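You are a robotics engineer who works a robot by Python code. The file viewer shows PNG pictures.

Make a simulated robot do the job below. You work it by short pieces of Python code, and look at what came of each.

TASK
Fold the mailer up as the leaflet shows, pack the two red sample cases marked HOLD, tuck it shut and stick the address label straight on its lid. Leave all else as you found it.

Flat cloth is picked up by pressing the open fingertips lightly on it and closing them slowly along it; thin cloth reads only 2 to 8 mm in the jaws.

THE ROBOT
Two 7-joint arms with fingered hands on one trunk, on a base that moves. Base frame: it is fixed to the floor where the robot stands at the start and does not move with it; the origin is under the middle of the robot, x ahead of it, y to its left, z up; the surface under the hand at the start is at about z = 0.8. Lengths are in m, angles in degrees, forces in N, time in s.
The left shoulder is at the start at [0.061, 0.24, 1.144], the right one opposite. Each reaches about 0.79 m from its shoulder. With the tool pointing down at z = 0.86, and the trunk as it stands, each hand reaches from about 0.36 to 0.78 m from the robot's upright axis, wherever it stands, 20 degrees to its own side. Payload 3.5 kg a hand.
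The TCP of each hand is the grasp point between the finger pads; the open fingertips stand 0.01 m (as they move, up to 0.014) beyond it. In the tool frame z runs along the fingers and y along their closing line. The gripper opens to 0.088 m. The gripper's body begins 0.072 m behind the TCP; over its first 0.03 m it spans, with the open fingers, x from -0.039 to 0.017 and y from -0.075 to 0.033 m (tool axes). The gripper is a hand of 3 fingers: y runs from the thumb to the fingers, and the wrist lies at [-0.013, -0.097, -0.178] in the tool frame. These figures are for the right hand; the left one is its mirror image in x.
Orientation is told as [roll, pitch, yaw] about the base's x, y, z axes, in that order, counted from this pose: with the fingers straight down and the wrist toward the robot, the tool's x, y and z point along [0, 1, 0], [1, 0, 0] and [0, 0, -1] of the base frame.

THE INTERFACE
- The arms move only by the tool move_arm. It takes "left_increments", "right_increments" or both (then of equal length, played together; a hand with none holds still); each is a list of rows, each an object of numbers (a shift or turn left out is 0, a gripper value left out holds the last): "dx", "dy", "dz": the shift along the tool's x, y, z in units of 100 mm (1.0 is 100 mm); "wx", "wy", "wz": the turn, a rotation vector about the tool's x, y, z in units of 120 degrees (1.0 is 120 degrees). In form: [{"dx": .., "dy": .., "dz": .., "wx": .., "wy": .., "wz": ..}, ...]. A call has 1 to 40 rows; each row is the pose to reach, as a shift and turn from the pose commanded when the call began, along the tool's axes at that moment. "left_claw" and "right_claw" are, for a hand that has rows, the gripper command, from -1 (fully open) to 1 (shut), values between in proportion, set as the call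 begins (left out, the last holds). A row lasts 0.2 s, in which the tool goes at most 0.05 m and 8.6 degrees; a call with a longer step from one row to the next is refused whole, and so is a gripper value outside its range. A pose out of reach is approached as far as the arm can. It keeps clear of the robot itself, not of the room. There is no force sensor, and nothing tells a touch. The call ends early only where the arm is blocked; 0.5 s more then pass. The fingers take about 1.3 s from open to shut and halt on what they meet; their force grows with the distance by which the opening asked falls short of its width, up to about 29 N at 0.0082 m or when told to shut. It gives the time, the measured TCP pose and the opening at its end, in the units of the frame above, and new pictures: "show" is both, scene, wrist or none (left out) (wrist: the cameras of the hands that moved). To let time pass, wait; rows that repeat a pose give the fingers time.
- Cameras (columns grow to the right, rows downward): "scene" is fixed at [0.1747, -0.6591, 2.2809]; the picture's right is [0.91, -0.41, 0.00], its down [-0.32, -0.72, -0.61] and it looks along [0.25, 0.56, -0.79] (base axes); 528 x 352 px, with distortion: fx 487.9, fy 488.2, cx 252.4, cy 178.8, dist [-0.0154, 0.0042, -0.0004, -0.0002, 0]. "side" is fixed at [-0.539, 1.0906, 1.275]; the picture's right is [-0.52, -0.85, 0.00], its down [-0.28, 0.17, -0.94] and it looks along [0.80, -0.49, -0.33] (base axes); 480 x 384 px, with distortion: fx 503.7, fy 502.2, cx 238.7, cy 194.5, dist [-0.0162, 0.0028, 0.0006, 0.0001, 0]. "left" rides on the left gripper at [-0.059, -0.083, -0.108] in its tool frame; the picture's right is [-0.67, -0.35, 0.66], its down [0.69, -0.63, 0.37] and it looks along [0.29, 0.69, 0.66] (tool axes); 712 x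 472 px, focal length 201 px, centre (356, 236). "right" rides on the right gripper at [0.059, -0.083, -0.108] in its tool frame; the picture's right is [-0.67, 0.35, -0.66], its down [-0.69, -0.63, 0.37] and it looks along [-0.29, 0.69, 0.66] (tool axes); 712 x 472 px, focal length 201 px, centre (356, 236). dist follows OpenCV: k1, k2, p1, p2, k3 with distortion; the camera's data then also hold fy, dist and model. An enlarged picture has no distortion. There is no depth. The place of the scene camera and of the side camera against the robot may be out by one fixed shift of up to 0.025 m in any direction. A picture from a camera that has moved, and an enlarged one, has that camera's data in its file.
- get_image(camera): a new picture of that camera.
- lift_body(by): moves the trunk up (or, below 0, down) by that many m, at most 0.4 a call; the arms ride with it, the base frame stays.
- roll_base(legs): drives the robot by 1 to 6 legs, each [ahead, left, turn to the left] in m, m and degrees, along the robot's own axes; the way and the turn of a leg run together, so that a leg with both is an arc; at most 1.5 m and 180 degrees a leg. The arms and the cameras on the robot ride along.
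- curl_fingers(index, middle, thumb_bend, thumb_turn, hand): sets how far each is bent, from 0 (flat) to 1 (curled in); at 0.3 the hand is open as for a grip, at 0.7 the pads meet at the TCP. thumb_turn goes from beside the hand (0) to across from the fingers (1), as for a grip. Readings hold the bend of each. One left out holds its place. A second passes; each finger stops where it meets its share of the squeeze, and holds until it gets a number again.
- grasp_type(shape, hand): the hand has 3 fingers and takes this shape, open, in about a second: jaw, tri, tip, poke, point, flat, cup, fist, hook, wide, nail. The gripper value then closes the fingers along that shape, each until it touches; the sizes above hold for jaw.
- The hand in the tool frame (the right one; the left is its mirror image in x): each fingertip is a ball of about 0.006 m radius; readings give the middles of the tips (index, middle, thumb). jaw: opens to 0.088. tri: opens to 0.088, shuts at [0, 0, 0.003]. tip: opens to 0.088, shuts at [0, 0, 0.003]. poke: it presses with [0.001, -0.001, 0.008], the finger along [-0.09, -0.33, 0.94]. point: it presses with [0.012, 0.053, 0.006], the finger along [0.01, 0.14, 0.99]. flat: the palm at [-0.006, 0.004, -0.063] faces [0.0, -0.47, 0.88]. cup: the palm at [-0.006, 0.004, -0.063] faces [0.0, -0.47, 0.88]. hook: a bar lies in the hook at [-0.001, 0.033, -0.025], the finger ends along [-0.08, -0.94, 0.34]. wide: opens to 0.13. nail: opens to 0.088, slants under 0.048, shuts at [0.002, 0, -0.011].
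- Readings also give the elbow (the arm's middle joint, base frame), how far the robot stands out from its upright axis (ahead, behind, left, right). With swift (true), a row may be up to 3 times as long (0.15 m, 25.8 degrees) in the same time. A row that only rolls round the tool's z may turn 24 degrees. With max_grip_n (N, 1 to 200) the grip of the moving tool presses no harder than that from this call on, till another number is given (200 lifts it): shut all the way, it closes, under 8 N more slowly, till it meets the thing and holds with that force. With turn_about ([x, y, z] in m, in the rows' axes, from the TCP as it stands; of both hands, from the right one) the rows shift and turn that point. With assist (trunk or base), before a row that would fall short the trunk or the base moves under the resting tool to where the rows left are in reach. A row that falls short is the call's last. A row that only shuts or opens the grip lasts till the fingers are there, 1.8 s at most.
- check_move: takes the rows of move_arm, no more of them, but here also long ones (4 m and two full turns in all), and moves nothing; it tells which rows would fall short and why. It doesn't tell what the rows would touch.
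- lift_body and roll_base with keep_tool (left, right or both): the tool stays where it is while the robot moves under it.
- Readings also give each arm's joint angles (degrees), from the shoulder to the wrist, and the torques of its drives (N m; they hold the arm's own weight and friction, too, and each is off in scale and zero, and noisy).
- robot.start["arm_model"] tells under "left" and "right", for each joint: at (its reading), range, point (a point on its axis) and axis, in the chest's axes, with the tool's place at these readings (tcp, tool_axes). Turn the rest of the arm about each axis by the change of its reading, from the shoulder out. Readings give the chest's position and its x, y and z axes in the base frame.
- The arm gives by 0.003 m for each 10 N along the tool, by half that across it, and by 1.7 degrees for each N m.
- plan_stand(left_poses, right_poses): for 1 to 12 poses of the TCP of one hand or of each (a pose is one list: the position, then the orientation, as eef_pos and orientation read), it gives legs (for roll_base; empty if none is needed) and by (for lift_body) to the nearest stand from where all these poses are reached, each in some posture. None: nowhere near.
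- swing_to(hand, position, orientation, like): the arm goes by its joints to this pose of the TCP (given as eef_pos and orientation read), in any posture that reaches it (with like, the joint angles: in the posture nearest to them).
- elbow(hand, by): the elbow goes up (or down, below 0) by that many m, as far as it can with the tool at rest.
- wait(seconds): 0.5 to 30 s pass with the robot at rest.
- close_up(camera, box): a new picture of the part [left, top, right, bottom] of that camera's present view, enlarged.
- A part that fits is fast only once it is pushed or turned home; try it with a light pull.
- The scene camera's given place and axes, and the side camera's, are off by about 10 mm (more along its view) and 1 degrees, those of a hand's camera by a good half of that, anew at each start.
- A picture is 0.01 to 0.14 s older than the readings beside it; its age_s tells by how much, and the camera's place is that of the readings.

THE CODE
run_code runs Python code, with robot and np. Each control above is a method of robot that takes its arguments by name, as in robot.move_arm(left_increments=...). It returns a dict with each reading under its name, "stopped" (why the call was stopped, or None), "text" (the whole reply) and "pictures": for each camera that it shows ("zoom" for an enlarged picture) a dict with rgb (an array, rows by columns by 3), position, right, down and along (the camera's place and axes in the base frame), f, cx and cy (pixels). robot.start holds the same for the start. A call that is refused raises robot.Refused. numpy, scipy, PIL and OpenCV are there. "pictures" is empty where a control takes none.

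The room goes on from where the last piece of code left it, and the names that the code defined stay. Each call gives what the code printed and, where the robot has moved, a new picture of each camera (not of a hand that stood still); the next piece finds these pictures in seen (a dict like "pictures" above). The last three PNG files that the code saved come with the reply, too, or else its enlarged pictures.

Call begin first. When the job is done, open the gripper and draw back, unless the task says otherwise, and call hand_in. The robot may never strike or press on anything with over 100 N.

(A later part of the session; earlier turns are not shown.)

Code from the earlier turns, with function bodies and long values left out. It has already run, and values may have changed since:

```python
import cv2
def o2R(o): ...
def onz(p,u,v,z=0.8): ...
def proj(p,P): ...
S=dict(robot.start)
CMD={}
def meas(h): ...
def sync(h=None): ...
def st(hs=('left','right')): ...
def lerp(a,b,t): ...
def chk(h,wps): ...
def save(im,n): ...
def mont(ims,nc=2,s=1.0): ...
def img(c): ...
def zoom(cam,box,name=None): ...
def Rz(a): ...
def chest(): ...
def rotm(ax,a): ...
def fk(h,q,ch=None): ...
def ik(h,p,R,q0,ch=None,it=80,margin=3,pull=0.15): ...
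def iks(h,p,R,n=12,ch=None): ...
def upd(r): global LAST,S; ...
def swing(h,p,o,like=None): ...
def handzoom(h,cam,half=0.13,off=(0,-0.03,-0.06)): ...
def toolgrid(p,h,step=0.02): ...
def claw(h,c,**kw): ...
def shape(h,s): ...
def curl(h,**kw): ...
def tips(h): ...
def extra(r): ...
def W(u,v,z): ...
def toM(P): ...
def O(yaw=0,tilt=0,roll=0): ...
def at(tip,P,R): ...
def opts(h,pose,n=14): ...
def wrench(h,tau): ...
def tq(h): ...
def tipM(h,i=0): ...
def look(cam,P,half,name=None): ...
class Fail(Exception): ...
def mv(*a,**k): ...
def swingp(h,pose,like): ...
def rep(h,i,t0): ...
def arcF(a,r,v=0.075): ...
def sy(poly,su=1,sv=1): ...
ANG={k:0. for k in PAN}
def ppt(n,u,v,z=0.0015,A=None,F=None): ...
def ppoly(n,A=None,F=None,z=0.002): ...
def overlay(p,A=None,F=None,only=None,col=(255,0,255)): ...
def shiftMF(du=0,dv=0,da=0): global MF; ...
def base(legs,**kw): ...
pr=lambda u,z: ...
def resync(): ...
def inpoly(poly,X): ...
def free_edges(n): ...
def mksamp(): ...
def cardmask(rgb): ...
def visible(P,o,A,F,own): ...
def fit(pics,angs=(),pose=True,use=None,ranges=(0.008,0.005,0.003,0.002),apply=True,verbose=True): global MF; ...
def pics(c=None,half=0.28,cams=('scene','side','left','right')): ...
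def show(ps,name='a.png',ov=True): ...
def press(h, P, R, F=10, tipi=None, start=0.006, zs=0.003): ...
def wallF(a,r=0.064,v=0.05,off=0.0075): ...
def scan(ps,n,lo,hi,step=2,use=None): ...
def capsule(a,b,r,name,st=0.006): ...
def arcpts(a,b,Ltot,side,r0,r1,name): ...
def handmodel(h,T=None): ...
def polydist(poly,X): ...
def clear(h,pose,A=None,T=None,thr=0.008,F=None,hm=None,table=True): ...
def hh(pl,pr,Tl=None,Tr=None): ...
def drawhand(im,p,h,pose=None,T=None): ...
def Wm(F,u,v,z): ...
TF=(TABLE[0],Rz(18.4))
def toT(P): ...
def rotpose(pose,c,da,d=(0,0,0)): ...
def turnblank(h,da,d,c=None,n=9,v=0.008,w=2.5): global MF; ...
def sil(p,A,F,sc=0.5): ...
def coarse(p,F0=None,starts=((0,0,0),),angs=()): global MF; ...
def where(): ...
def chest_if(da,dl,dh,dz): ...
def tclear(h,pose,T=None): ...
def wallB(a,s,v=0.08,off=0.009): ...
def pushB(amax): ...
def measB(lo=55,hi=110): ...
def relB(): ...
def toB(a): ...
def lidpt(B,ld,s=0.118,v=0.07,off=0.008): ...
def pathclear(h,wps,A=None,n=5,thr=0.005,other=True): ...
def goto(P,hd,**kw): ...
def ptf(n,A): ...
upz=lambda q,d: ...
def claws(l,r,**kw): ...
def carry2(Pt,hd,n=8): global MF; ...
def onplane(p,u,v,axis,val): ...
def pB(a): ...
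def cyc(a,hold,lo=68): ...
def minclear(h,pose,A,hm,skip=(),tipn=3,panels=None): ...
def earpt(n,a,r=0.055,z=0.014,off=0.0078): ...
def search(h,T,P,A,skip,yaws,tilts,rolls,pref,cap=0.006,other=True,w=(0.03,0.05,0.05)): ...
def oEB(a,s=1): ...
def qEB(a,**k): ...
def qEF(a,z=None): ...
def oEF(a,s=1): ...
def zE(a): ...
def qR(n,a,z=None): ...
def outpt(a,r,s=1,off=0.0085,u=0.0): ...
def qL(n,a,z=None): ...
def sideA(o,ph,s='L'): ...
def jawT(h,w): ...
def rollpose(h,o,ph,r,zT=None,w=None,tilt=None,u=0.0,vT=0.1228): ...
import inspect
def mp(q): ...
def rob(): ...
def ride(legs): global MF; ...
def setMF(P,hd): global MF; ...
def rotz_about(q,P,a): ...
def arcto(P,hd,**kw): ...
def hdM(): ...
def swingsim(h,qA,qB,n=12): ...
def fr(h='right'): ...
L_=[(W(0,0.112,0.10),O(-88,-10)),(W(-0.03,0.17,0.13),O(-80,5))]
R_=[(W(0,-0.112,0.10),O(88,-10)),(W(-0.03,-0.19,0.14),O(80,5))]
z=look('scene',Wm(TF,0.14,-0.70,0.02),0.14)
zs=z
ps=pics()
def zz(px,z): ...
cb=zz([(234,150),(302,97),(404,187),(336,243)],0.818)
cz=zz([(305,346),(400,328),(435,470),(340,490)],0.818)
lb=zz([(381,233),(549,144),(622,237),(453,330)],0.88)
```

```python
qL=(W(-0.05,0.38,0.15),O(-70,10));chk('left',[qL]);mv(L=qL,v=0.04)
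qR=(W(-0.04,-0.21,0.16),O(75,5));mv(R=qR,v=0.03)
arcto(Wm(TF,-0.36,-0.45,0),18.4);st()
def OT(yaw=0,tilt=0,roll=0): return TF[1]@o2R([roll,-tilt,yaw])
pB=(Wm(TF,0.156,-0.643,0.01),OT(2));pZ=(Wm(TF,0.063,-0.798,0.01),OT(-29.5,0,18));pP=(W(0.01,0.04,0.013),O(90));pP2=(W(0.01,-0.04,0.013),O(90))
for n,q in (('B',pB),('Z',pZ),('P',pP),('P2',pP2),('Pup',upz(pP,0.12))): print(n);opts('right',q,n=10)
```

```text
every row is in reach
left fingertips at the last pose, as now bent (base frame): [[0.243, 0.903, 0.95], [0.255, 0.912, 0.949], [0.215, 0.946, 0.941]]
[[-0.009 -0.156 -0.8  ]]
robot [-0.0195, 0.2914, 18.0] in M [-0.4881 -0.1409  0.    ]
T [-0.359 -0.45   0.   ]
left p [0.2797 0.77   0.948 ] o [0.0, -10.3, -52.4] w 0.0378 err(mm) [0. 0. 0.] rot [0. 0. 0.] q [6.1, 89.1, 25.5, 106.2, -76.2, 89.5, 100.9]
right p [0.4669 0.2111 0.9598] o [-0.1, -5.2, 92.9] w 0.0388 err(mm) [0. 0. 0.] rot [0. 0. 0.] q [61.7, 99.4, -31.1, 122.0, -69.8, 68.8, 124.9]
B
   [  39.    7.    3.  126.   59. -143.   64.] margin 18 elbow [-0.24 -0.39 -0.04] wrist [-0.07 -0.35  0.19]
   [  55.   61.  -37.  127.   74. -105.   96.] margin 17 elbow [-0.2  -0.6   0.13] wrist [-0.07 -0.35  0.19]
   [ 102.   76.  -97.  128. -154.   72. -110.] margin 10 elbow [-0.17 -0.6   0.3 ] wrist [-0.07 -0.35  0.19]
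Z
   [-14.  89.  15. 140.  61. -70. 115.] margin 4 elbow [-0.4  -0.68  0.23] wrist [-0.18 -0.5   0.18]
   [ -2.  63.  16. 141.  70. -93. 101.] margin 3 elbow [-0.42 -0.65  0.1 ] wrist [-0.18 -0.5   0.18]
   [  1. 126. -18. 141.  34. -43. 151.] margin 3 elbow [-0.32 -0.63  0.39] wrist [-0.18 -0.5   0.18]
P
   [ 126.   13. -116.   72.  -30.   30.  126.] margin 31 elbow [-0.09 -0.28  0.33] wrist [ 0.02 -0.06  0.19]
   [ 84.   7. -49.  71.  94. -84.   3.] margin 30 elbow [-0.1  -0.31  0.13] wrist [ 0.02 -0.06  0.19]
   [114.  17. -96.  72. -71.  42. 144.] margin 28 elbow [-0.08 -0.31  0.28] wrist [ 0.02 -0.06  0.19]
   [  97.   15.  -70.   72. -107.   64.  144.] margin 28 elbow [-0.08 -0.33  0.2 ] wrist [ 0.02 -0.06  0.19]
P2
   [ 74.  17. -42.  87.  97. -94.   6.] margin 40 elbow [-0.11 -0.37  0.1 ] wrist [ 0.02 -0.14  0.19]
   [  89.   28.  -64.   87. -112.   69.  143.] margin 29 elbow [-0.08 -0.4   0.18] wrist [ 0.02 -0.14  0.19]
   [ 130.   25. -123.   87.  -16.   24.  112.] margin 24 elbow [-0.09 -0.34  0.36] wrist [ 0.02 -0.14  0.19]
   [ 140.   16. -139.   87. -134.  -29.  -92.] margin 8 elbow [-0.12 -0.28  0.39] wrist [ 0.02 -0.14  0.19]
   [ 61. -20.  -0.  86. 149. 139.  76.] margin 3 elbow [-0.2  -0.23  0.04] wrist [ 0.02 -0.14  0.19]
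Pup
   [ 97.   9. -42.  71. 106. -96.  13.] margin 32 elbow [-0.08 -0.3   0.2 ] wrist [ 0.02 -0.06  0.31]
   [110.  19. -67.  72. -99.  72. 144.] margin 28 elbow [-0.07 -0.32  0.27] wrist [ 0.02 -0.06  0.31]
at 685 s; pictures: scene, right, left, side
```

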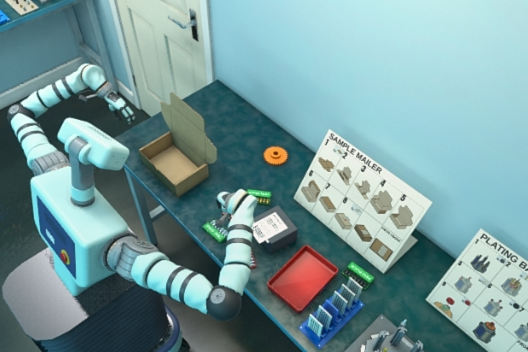

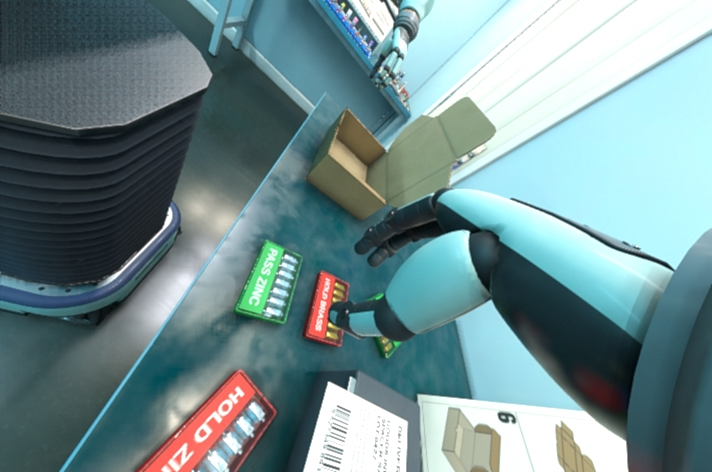

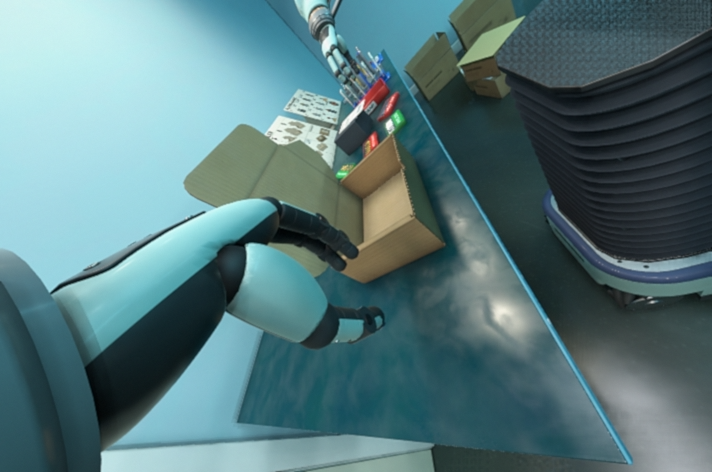

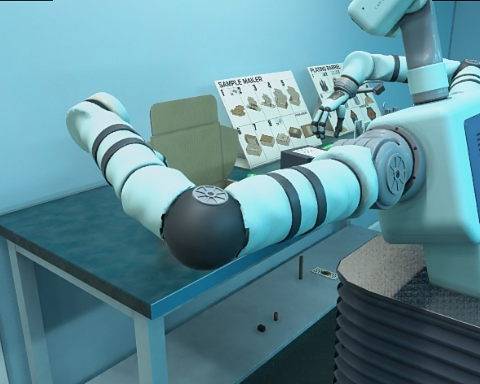

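```python
zr1=look('right',Wm(TF,0.13,-0.66,0.01),0.075);zr2=look('right',Wm(TF,0.12,-0.76,0.05),0.09);pr=img('right')
save(mont([zr1['rgb'],zr2['rgb']],2),'a.png')
def drawT(p,Ps,col=(255,255,0),closed=True,im=None):
    im=p['rgb'].copy() if im is None else im
    uv=proj(p,np.array([Wm(TF,*x) for x in Ps]));cv2.polylines(im,[np.round(uv*16).astype(np.int32)],closed,col,1,cv2.LINE_AA,4);return im
out=[]
for p in (zr1,zr2):
    im=drawT(p,cb);im=drawT(p,cz,im=im);im=drawT(p,lb,im=im);out.append(im)
save(mont(out,2),'b.png')
```

```text
at 685 s; pictures: a.png, b.png
```

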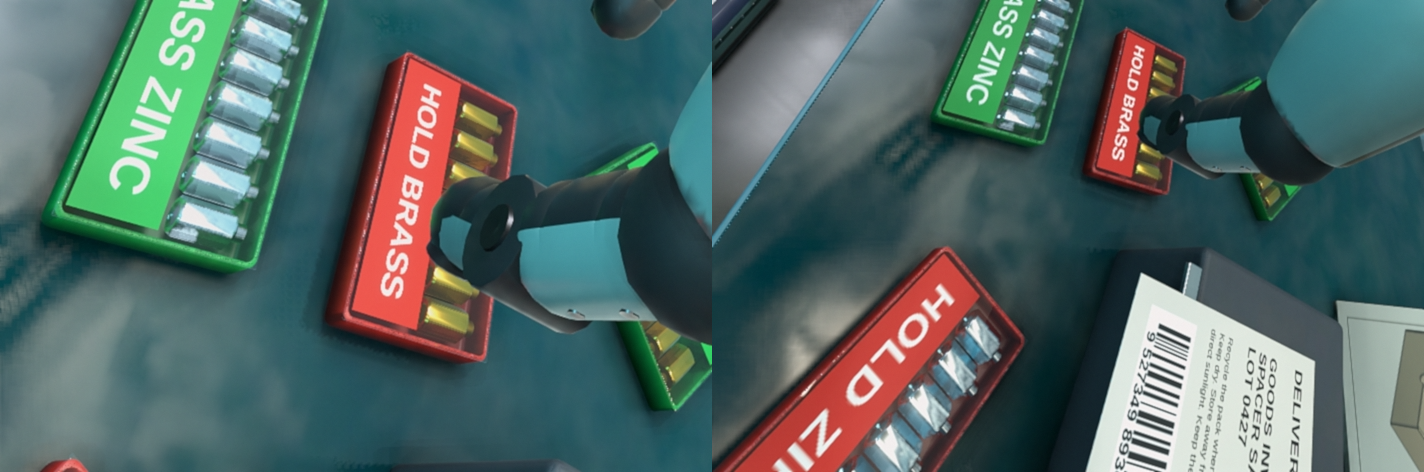

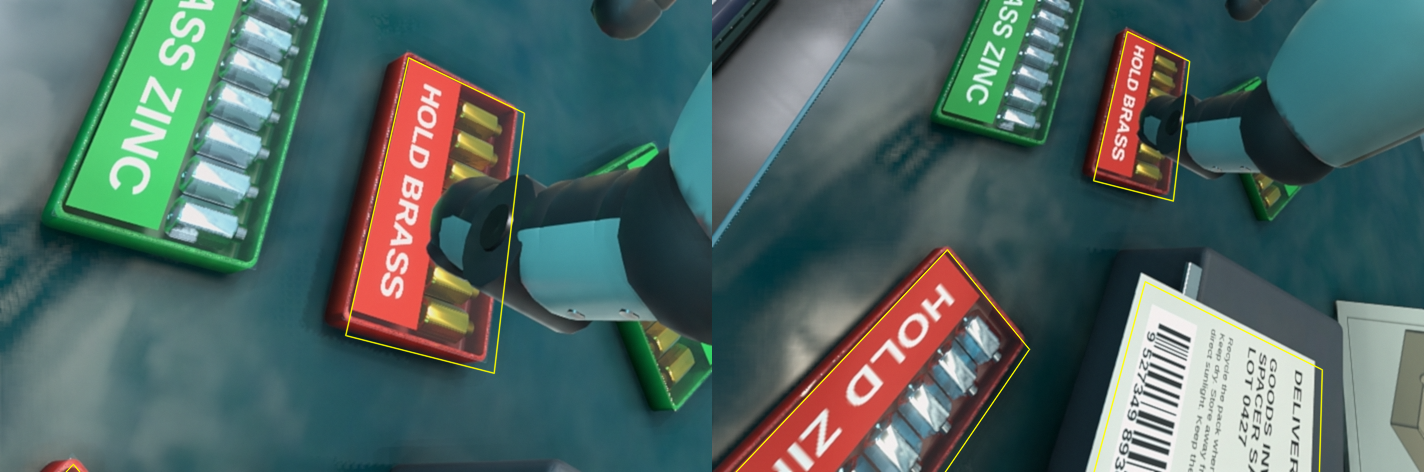

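```python
arcto(Wm(TF,-0.445,-0.47,0),18.4)
pB=(Wm(TF,0.1545,-0.6415,0.0115),OT(2))
qh=upz(pB,0.17)
for n,q in (('B',pB),('Bup',qh),('Z',pZ),('Zup',upz(pZ,0.12)),('P',pP),('Pup',upz(pP,0.11))):
    a,e,m,_=ik('right',q[0],q[1],[55,50,-40,100,75,-95,70],pull=0.03);print(n,np.round(a),round(e,4),round(m))
b,e,m,_=ik('right',qh[0],qh[1],[55,50,-40,100,75,-95,70],pull=0.03)
swingsim('right',S['right_joint angles'],b);print(toM(meas('left')[0]))
```

```text
[[-0.086 -0.021  0.4  ]]
robot [-0.0962, 0.2419, 18.5] in M [-0.5765 -0.1635  0.    ]
T [-0.448 -0.472  0.   ]
B [  62.   50.  -38.  107.   71. -101.   84.] 0.0 37
Bup [  89.   61.  -43.  105.  100. -113.   92.] 0.0 39
Z [ 23.  79. -12. 128.  67. -82. 111.] 0.0 16
Zup [ 33.  93.  -3. 128.  92. -89. 112.] 0.0 16
P [100.  -7. -38.  22.  99. -80. -29.] 0.0001 16
Pup [110.  -4. -33.  24. 105. -91. -18.] 0.0 19
[([-0.14, -0.39, 0.16], 120), ([-0.11, -0.34, 0.21], 120), ([-0.08, -0.31, 0.26], 120), ([-0.05, -0.29, 0.31], 120), ([-0.01, -0.3, 0.35], 120), ([0.03, -0.31, 0.37], 120), ([0.07, -0.33, 0.36], 120), ([0.09, -0.34, 0.33], 120), ([0.1, -0.34, 0.29], 120), ([0.09, -0.34, 0.24], 120), ([0.06, -0.34, 0.21], 120), ([0.03, -0.33, 0.18], 120)]
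[-0.1397  0.2     0.147 ]
at 687 s; pictures: scene, right, left, side
```

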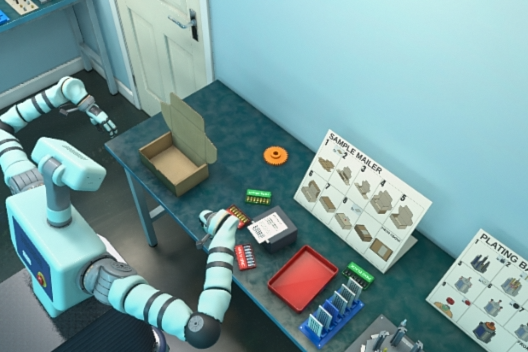

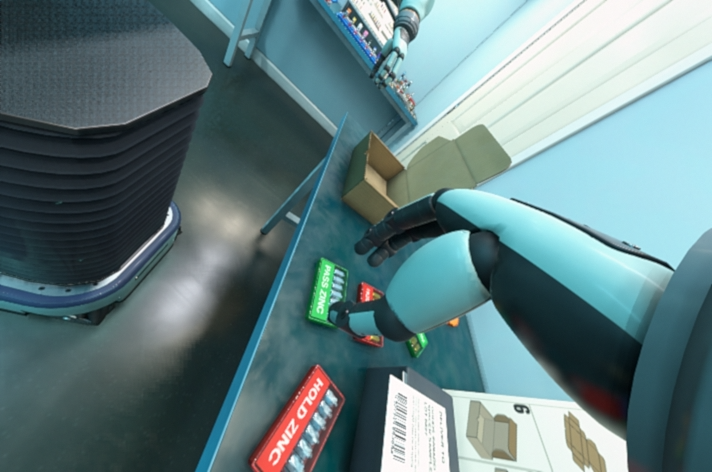

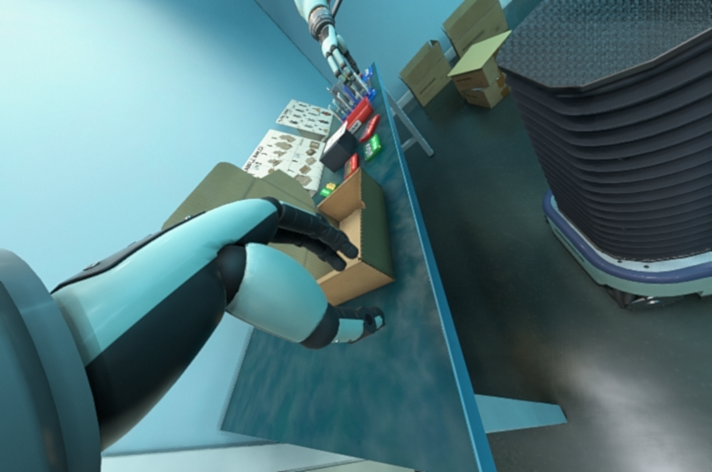

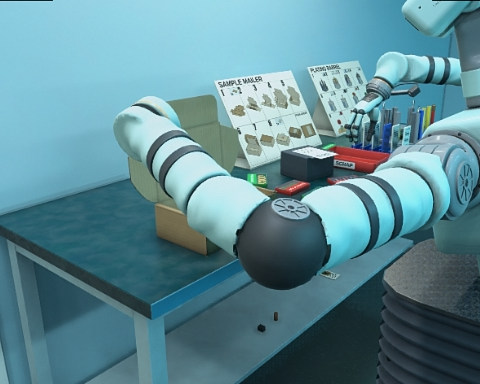

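```python
swingp('right',qh,[89,61,-43,105,100,-113,92]);sync('right')
print(claw('right',1-0.076/0.044,max_grip_n=15),S['right_fingertips'])
chk('right',[upz(pB,0.045),pB]);mv(R=upz(pB,0.045),v=0.025)
z=look('right',Wm(TF,0.15,-0.643,0.01),0.07)
im=drawT(z,cb)
for t in tips('right'):
    u_=proj(z,t-[0,0,0.045])[0];cv2.circle(im,(int(u_[0]),int(u_[1])),5,(0,255,255),1)
save(im,'a.png');print(np.round(toT(tips('right')),4))
```

```text
plan [  92.   64.  -49.  105.  100. -107.   91.] 0.0 39
got  [92.7, 64.1, -48.7, 105.4, 100.4, -107.8, 91.5]
0.077 [[0.0061, 0.0439, 0.0038], [-0.0093, 0.0432, 0.0037], [-0.0001, -0.0453, 0.0031]]
every row is in reach
right fingertips at the last pose, as now bent (base frame): [[0.568, 0.292, 0.806], [0.572, 0.278, 0.806], [0.486, 0.256, 0.808]]
[[ 0.1993 -0.6342  0.0533]
 [ 0.1991 -0.6496  0.0535]
 [ 0.1103 -0.6433  0.0545]]
at 693 s; pictures: scene, right, side, a.png
```

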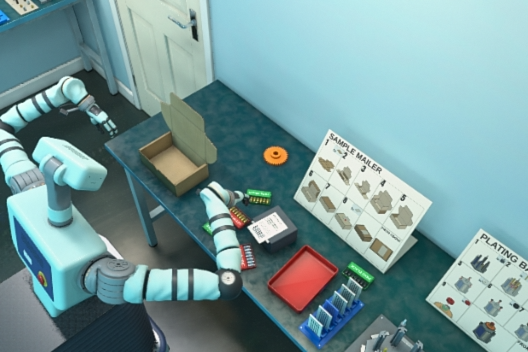

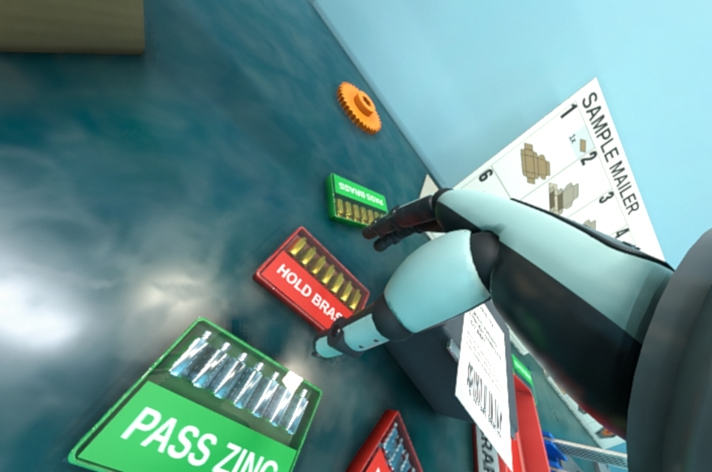

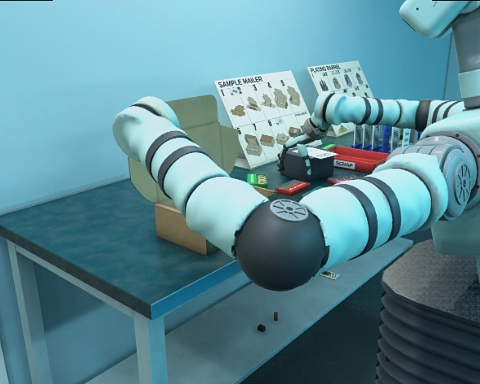

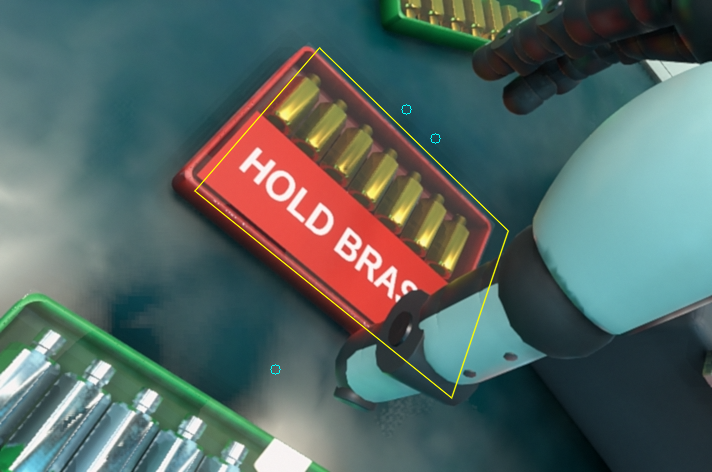

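```python
pB=(Wm(TF,0.156,-0.6375,0.0118),OT(2))
mv(R=upz(pB,0.03),rc=1-0.070/0.044,v=0.015);mv(R=pB,v=0.01)
print(S['right_grip_width'],np.round(toT(tips('right')),4))
print(claw('right',1.0,max_grip_n=14));upd(robot.wait(seconds=0.5));print(S['right_grip_width'],np.round(toT(tips('right')),4))
mv(R=upz(pB,0.03),v=0.008);print(S['right_grip_width'],np.round(toT(tips('right')),4))
save(mont([img('right')['rgb'],look('side',pB[0],0.1)['rgb']],2),'a.png')
```

```text
0.0706 [[ 0.1973 -0.6316  0.0068]
 [ 0.198  -0.6454  0.0059]
 [ 0.1158 -0.6394  0.0074]]
0.0524
0.0513 [[ 0.1869 -0.6327  0.0064]
 [ 0.1879 -0.6469  0.0068]
 [ 0.1236 -0.639   0.0067]]
0.0514 [[ 0.1848 -0.632   0.0373]
 [ 0.1843 -0.6448  0.0369]
 [ 0.1215 -0.6383  0.0378]]
at 698 s; pictures: scene, right, side, a.png
```

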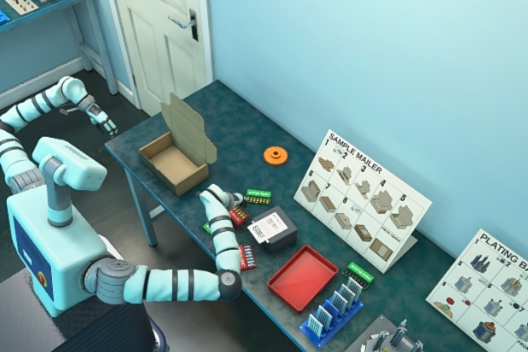

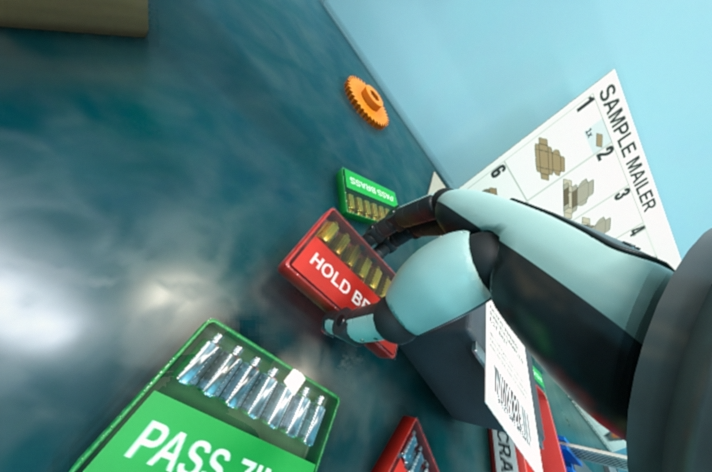

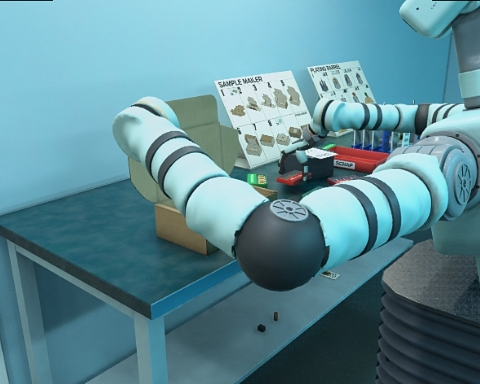

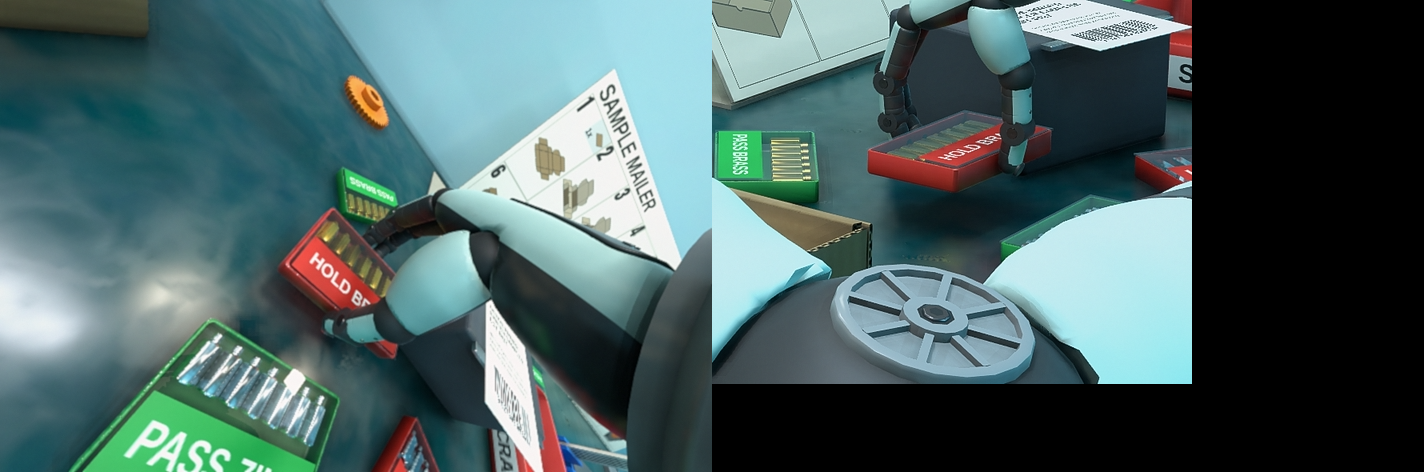

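```python
w_=[upz(pB,0.125),(W(-0.085,-0.28,0.135),O(45))];chk('right',w_);mv(R=w_,v=0.025,w=5)
arcto(W(-0.52,-0.07,0),18.4);print(toM(meas('right')[0]),toM(meas('left')[0]))
ps=pics();fit(ps,[],use=['F','lid','tuck','dL','dR','oL','oR']);where()
pP=(W(0.008,0.042,0.0152),O(88))
w_=[(W(-0.02,-0.05,0.13),O(75)),upz(pP,0.10)]
chk('right',w_+[pP]);pathclear('right',w_+[pP])
```

```text
every row is in reach
right fingertips at the last pose, as now bent (base frame): [[0.416, 0.316, 0.93], [0.428, 0.31, 0.93], [0.392, 0.258, 0.931]]
[[ 0.056  0.094 -0.1  ]]
robot [-0.0771, 0.3551, 18.5] in M [-0.5225 -0.0622  0.    ]
T [-0.394 -0.371  0.   ]
[-0.0284 -0.1848  0.1348] [-0.0826  0.2959  0.147 ]
fit d(mm,deg) [0.4 2.3 0.3] {} n 211 med 0.77
MF [0.3983 0.5822] heading 18.8 in table frame [ 0.1288 -0.3056]
every row is in reach
right fingertips at the last pose, as now bent (base frame): [[0.379, 0.653, 0.812], [0.393, 0.657, 0.811], [0.402, 0.594, 0.813]]
 seg 0 [] (257, 'index', 'index')
 seg 1 [] (176, 'middle', 'index')
 seg 2 ['indextip-base', 'middletip-base', 'thumbtip-base'] (179, 'middle', 'index')
at 703 s; pictures: scene, right, left, side, 1207_zoom.png, 1209_zoom.png
```

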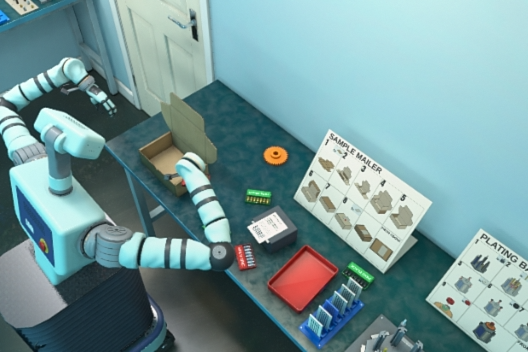

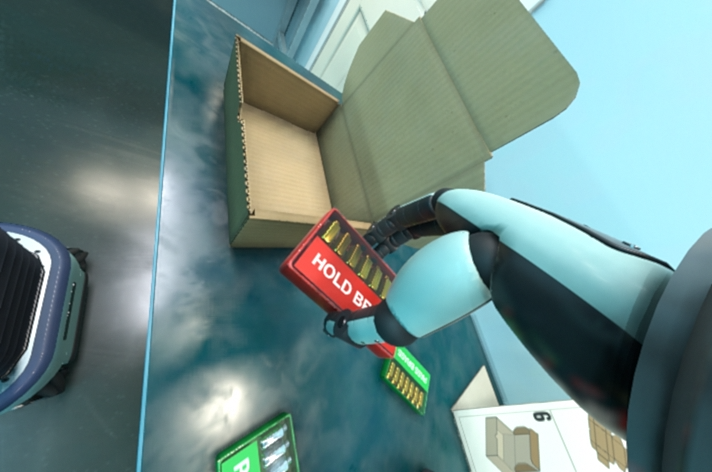

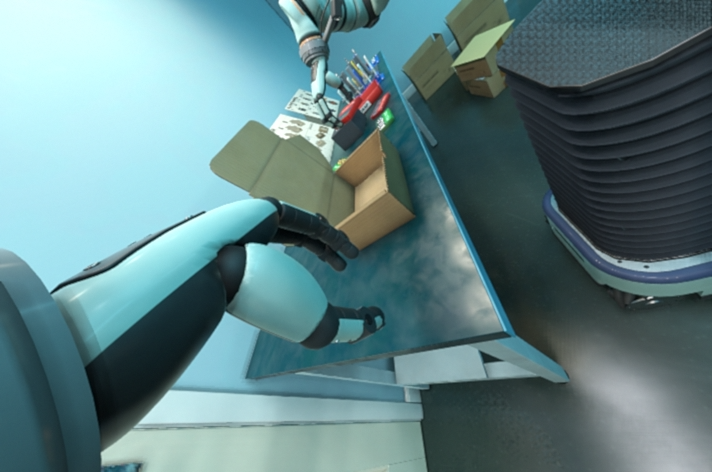

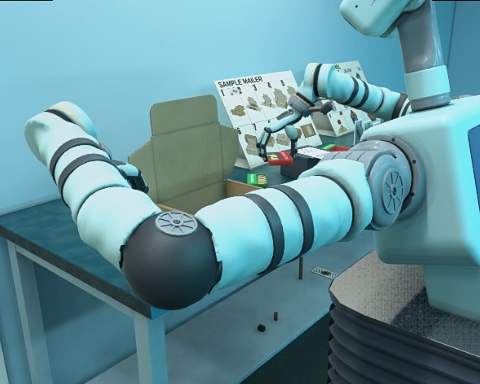

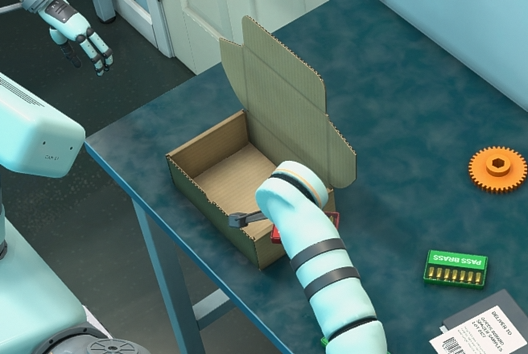

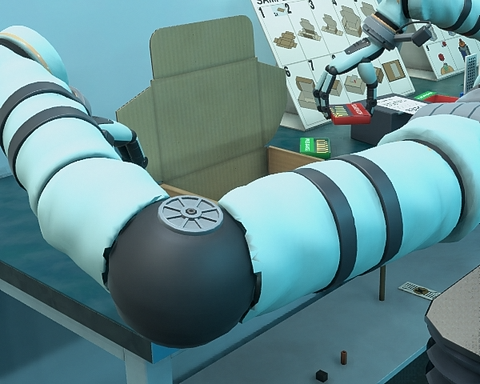

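```python
pP=(W(0.010,0.042,0.0150),O(89))
w_=[(W(-0.02,-0.05,0.13),O(75)),upz(pP,0.10)]
mv(R=w_,v=0.025,w=5);mv(R=upz(pP,0.012),v=0.015);t0=tq('right');mv(R=pP,v=0.004);fr()
print(claw('right',1-0.066/0.044));upd(robot.wait(seconds=0.5));fr()
assert S['right_grip_width']>0.060
mv(R=upz(pP,0.11),v=0.02)
save(mont([img('right')['rgb'],look('scene',W(0,0,0.03),0.16)['rgb']],2),'a.png')
```

```text
w 0.0486 tips [[0.0065, 0.0726, 0.0129], [0.0201, 0.0725, 0.0126], [0.0096, 0.0092, 0.014]] F [ 0.2  1.8 -1.5]
0.0648
w 0.0653 tips [[0.0059, 0.082, 0.0123], [0.0207, 0.0817, 0.013], [0.0101, 0.0029, 0.0136]] F [ 0.3  1.5 -1.9]
at 711 s; pictures: scene, right, side, a.png
```

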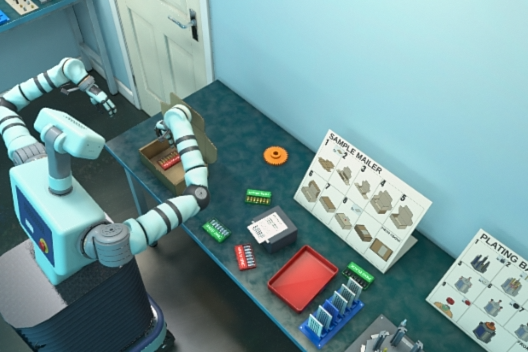

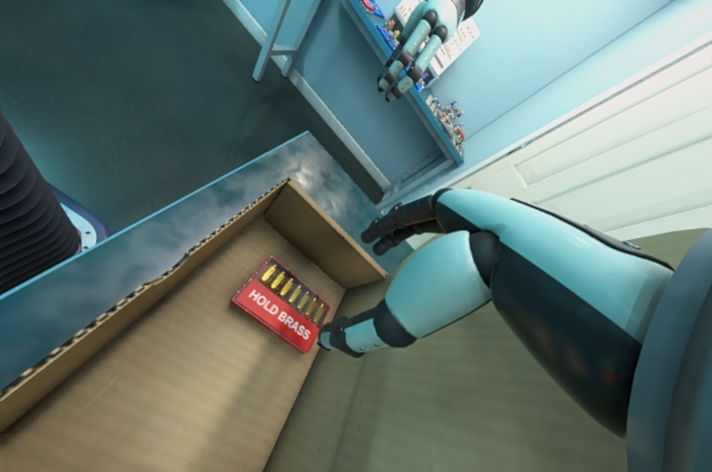

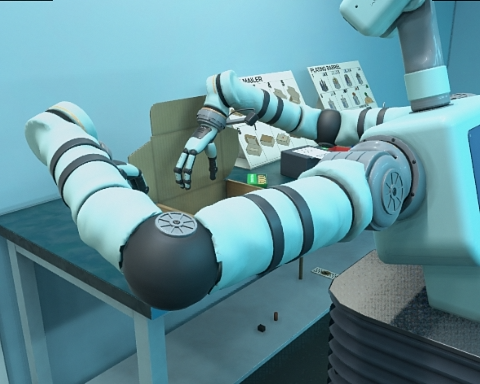

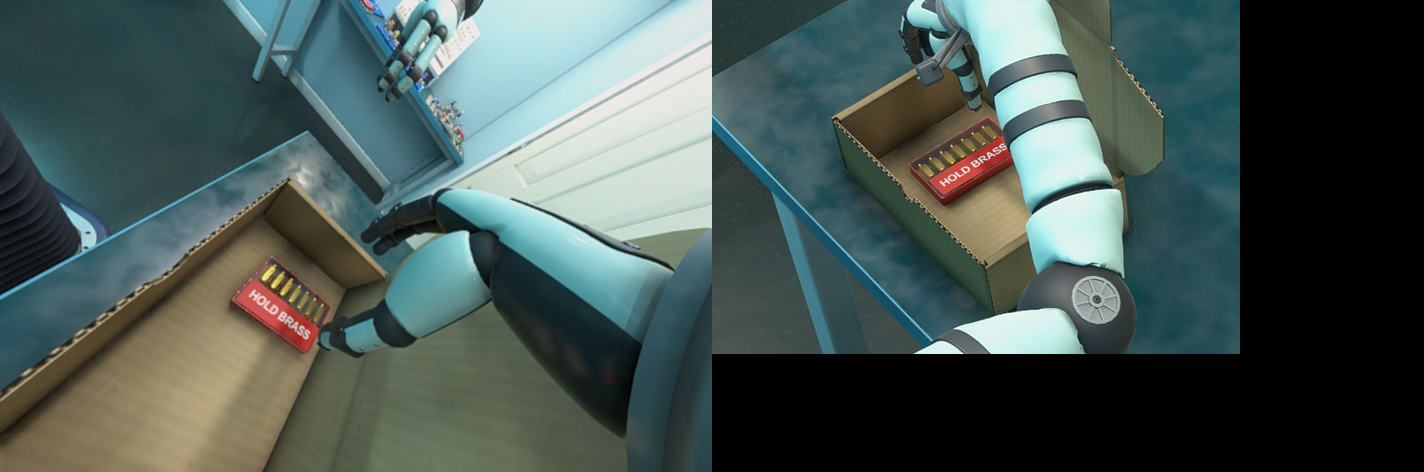

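```python
w_=[(W(-0.03,-0.06,0.135),O(70)),(W(-0.06,-0.20,0.15),O(35))];chk('right',w_);mv(R=w_,v=0.03)
arcto(Wm(TF,-0.48,-0.53,0),16)
DISP=np.array([[0.159,-0.7225],[0.2672,-0.7392],[0.2494,-0.8506],[0.1409,-0.8359]]);LB=lb[:,:2]+[-0.002,0.002]
def obst(h,pose,T=None):
    P,r,nm=handmodel(h,T);Pt=(P@pose[1].T+pose[0]-TF[0])@TF[1]
    dl=polydist([tuple(x) for x in LB],Pt-[0,0,0.0785])-r
    Pd=Pt.copy();Pd[:,2]=np.maximum(Pt[:,2]-0.08,0)+0.0015;dd=polydist([tuple(x) for x in DISP],Pd)-r
    return ('label',nm[dl.argmin()],round(dl.min()*1000)),('disp',nm[dd.argmin()],round(dd.min()*1000))
cZ=np.array([0.0695,-0.783]);eL=np.array([np.sin(np.radians(29.5)),np.cos(np.radians(29.5))])
for off in (0,0.012,0.02):
  for roll in (0,15,-15,25):
    c=cZ-eL*off;q=(Wm(TF,c[0],c[1],0.0125),OT(-29.5,0,roll));print(off,roll,obst('right',q,jawT('right',0.07)),obst('right',upz(q,0.05),jawT('right',0.07))[0])
```

```text
every row is in reach
right fingertips at the last pose, as now bent (base frame): [[0.425, 0.409, 0.947], [0.437, 0.4, 0.947], [0.382, 0.342, 0.947]]
[[-0.083 -0.161 -2.5  ]]
robot [-0.1064, 0.1797, 16.1] in M [-0.6075 -0.2184  0.    ]
T [-0.477 -0.528  0.   ]
0 0 (('label', 'index', 8), ('disp', 'index', 23)) ('label', 'index', -6)
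0 15 (('label', 'index', 11), ('disp', 'index', 24)) ('label', 'index', -7)
0 -15 (('label', 'middle', 4), ('disp', 'index', 20)) ('label', 'index', -7)
0 25 (('label', 'index', 17), ('disp', 'index', 26)) ('label', 'index', -5)
0.012 0 (('label', 'index', 11), ('disp', 'index', 27)) ('label', 'index', 0)
0.012 15 (('label', 'index', 18), ('disp', 'index', 29)) ('label', 'index', 4)
0.012 -15 (('label', 'middle', 7), ('disp', 'index', 24)) ('label', 'index', -5)
0.012 25 (('label', 'index', 26), ('disp', 'index', 30)) ('label', 'index', 6)
0.02 0 (('label', 'index', 14), ('disp', 'index', 29)) ('label', 'index', 8)
0.02 15 (('label', 'index', 25), ('disp', 'index', 31)) ('label', 'index', 12)
0.02 -15 (('label', 'palm', 12), ('disp', 'index', 27)) ('label', 'index', 2)
0.02 25 (('label', 'index', 32), ('disp', 'index', 33)) ('label', 'index', 13)
at 716 s; pictures: scene, right, left, side
```

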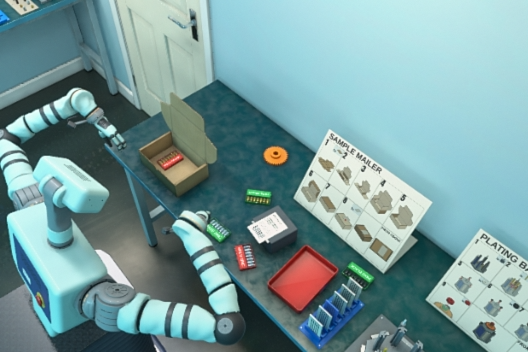

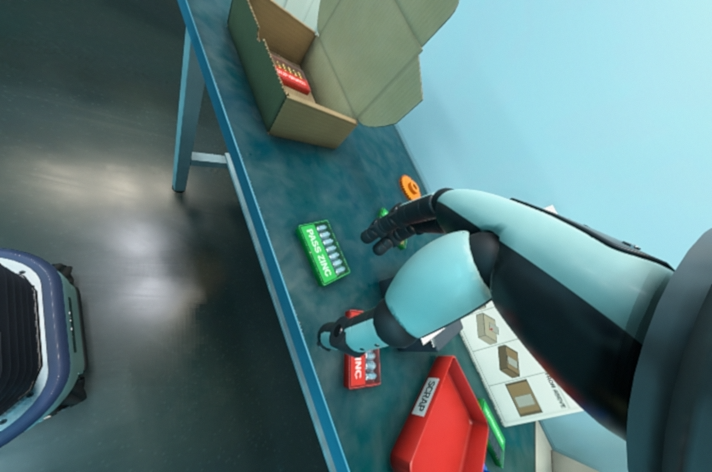

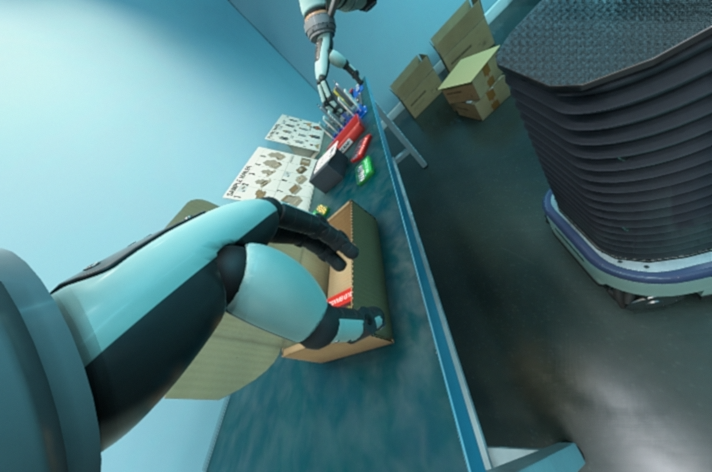

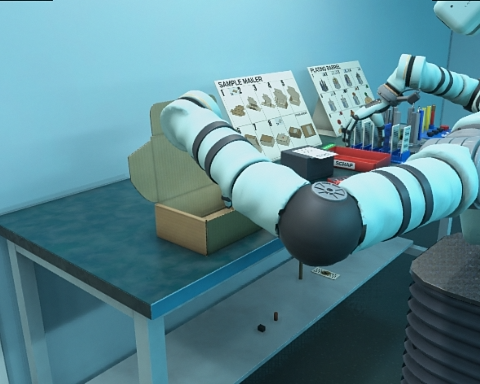

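```python
def zp(off,z): c=cZ-eL*off;return (Wm(TF,c[0],c[1],z),OT(-29.5))
w_=[(Wm(TF,0.0,-0.72,0.14),OT(0)),zp(0.06,0.12),zp(0.055,0.04)]
claw('right',1-0.072/0.044);sync('right')
chk('right',w_+[zp(0.012,0.012)])
prev=CMD['right']
for q in w_+[zp(0.03,0.024),zp(0.012,0.012)]:
    print([min(o[2] for o in obst('right',lerp(prev,q,t))) for t in (.25,.5,.75,1)]);prev=q
mv(R=w_,v=0.025)
z=look('right',Wm(TF,0.08,-0.79,0.02),0.08)
im=drawT(z,cz);im=drawT(z,np.c_[LB,[0.08]*4],im=im);save(mont([im,img('right')['rgb']],2),'a.png')
```

```text
every row is in reach
right fingertips at the last pose, as now bent (base frame): [[0.533, 0.096, 0.81], [0.53, 0.081, 0.81], [0.448, 0.108, 0.811]]
[120, 109, 100, 92]
[78, 63, 52, 61]
[51, 46, 44, 41]
[35, 29, 23, 18]
[15, 13, 12, 12]
at 720 s; pictures: scene, right, side, a.png
```

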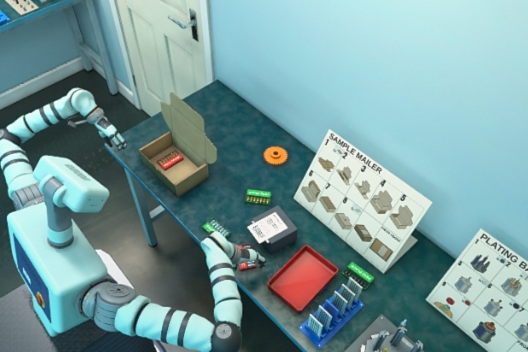

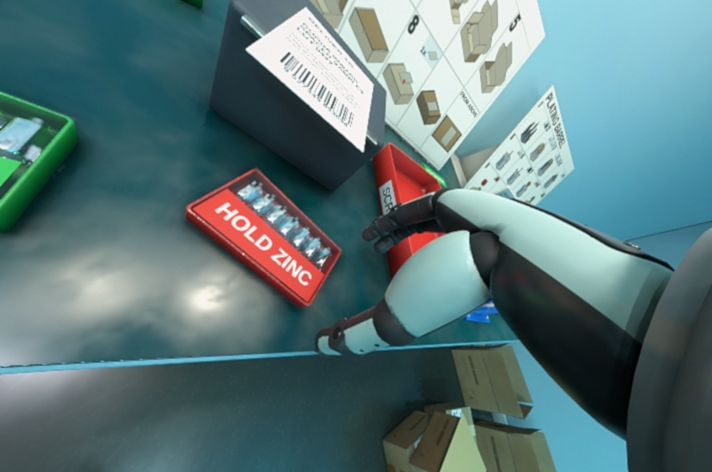

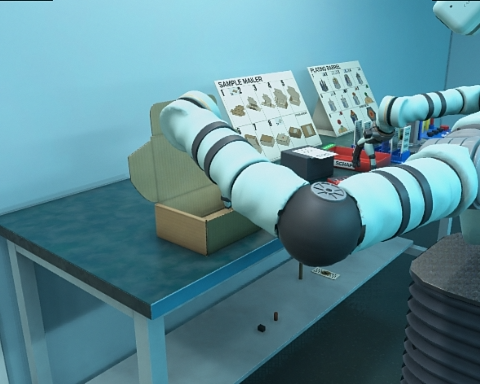

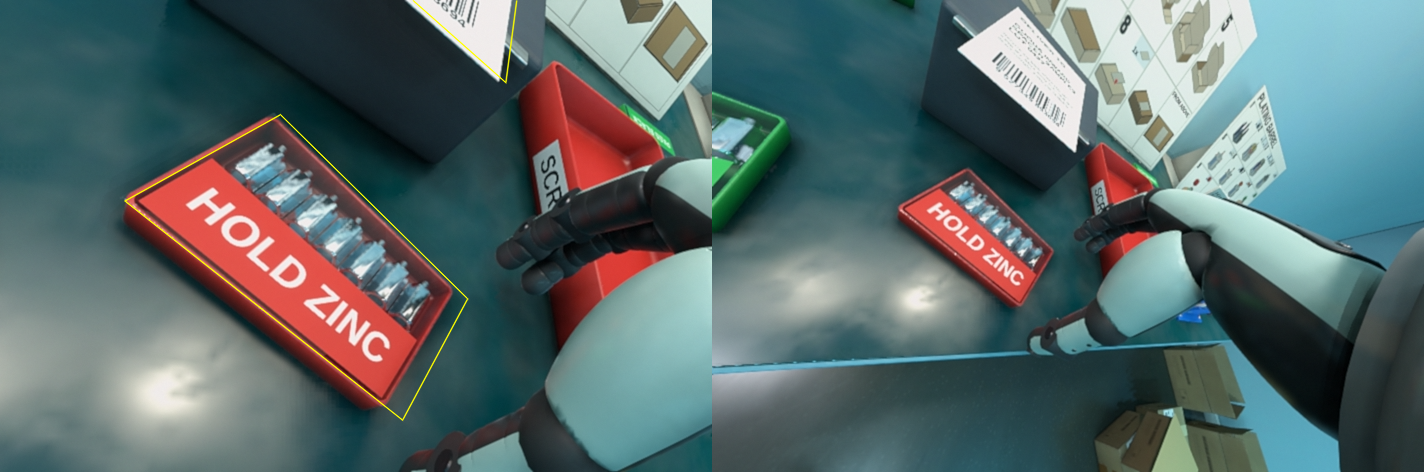

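```python
zlab1=look('right',Wm(TF,0.17,-0.78,0.08),0.07)
mv(R=[zp(0.03,0.024),zp(0.012,0.0128)],v=0.01)
print(claw('right',1.0,max_grip_n=18));upd(robot.wait(seconds=0.5));print(S['right_grip_width'],np.round(toT(tips('right')),4))
q=zp(0.025,0.03);q2=(q[0]+TF[1]@[-0.045,0.0,0.01],q[1])
mv(R=[zp(0.014,0.02),q,q2],v=0.008);print(S['right_grip_width'],np.round(toT(tips('right')),4))
save(mont([img('right')['rgb'],look('side',q2[0],0.1)['rgb']],2),'a.png')
```

```text
0.0511
0.0474 [[ 0.0938 -0.8042  0.0107]
 [ 0.0862 -0.8151  0.0111]
 [ 0.0363 -0.7773  0.0114]]
0.0471 [[ 0.0422 -0.8126  0.0378]
 [ 0.0353 -0.8271  0.0371]
 [-0.0155 -0.787   0.0374]]
at 725 s; pictures: scene, right, side, a.png
```

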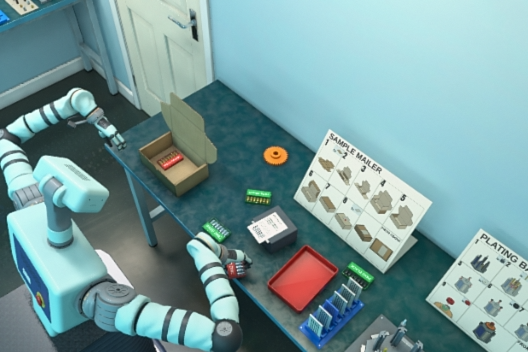

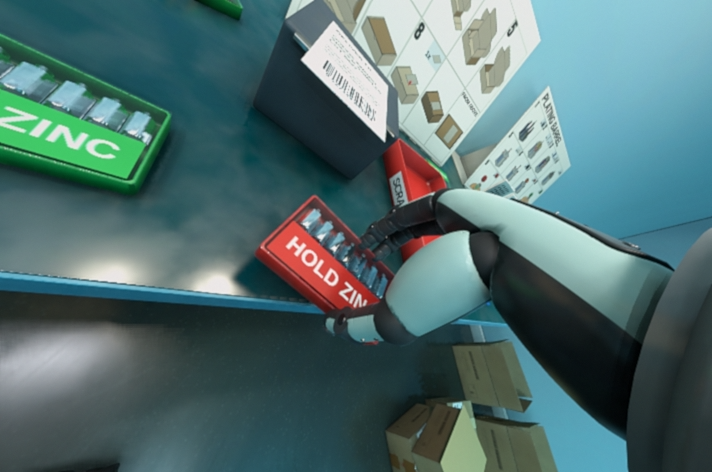

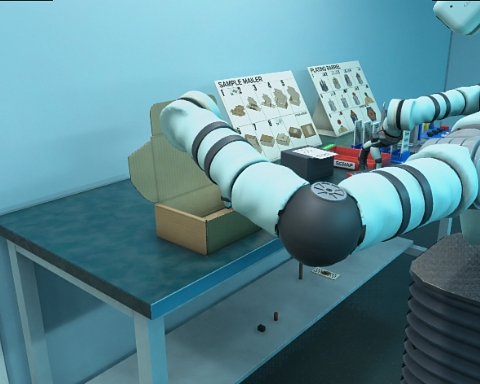

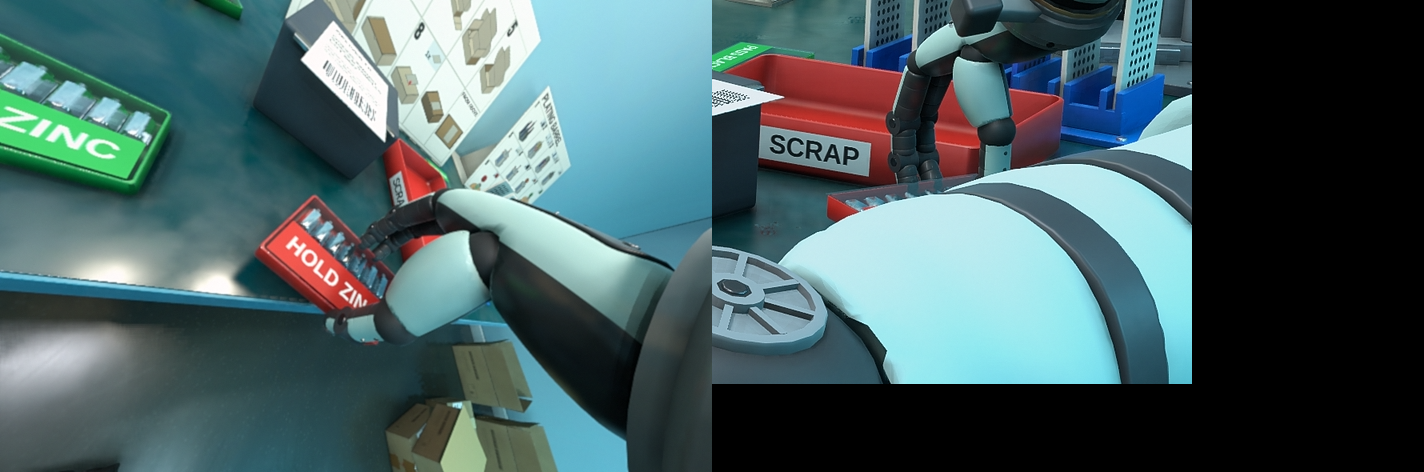

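```python
w_=[(Wm(TF,0.025,-0.78,0.10),OT(-20)),(Wm(TF,0.015,-0.71,0.135),OT(35))];chk('right',w_);mv(R=w_,v=0.02,w=5)
arcto(W(-0.52,-0.04,0),18.4);print(toM(meas('right')[0]),toM(meas('left')[0]),S['right_grip_width'])
ps=pics();fit(ps,[],use=['F','lid','tuck','dL','dR','oL','oR']);where()
pP=(W(0.017,-0.043,0.0165),O(89,0,-2))
w_=[(W(-0.01,-0.07,0.13),O(75)),upz(pP,0.09)]
chk('right',w_+[pP]);pathclear('right',w_+[pP],thr=0.012)
mv(R=w_,v=0.02,w=5)
save(mont([img('right')['rgb'],look('scene',W(0,0,0.03),0.16)['rgb']],2),'a.png')
```

```text
every row is in reach
right fingertips at the last pose, as now bent (base frame): [[0.431, 0.192, 0.933], [0.444, 0.182, 0.933], [0.399, 0.138, 0.933]]
[[0.082 0.18  2.3  ]]
robot [-0.0851, 0.3817, 18.1] in M [-0.5222 -0.034   0.    ]
T [-0.393 -0.343  0.   ]
[-0.0191 -0.2008  0.1357] [-0.0783  0.3195  0.1472] 0.0469
fit d(mm,deg) [ 0.  -1.1 -0.4] {} n 220 med 0.77
MF [0.3987 0.5811] heading 18.4 in table frame [ 0.1288 -0.3067]
every row is in reach
right fingertips at the last pose, as now bent (base frame): [[0.413, 0.573, 0.814], [0.426, 0.578, 0.814], [0.436, 0.515, 0.815]]
 seg 0 [] (304, 'index', 'index')
 seg 1 [] (283, 'index', 'index')
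 seg 2 ['index-base', 'indextip-TABLE', 'indextip-base', 'middle-base', 'middletip-base', 'thumb-base', 'thumbtip-base'] (286, 'index', 'index')
at 733 s; pictures: scene, right, left, side, a.png
```

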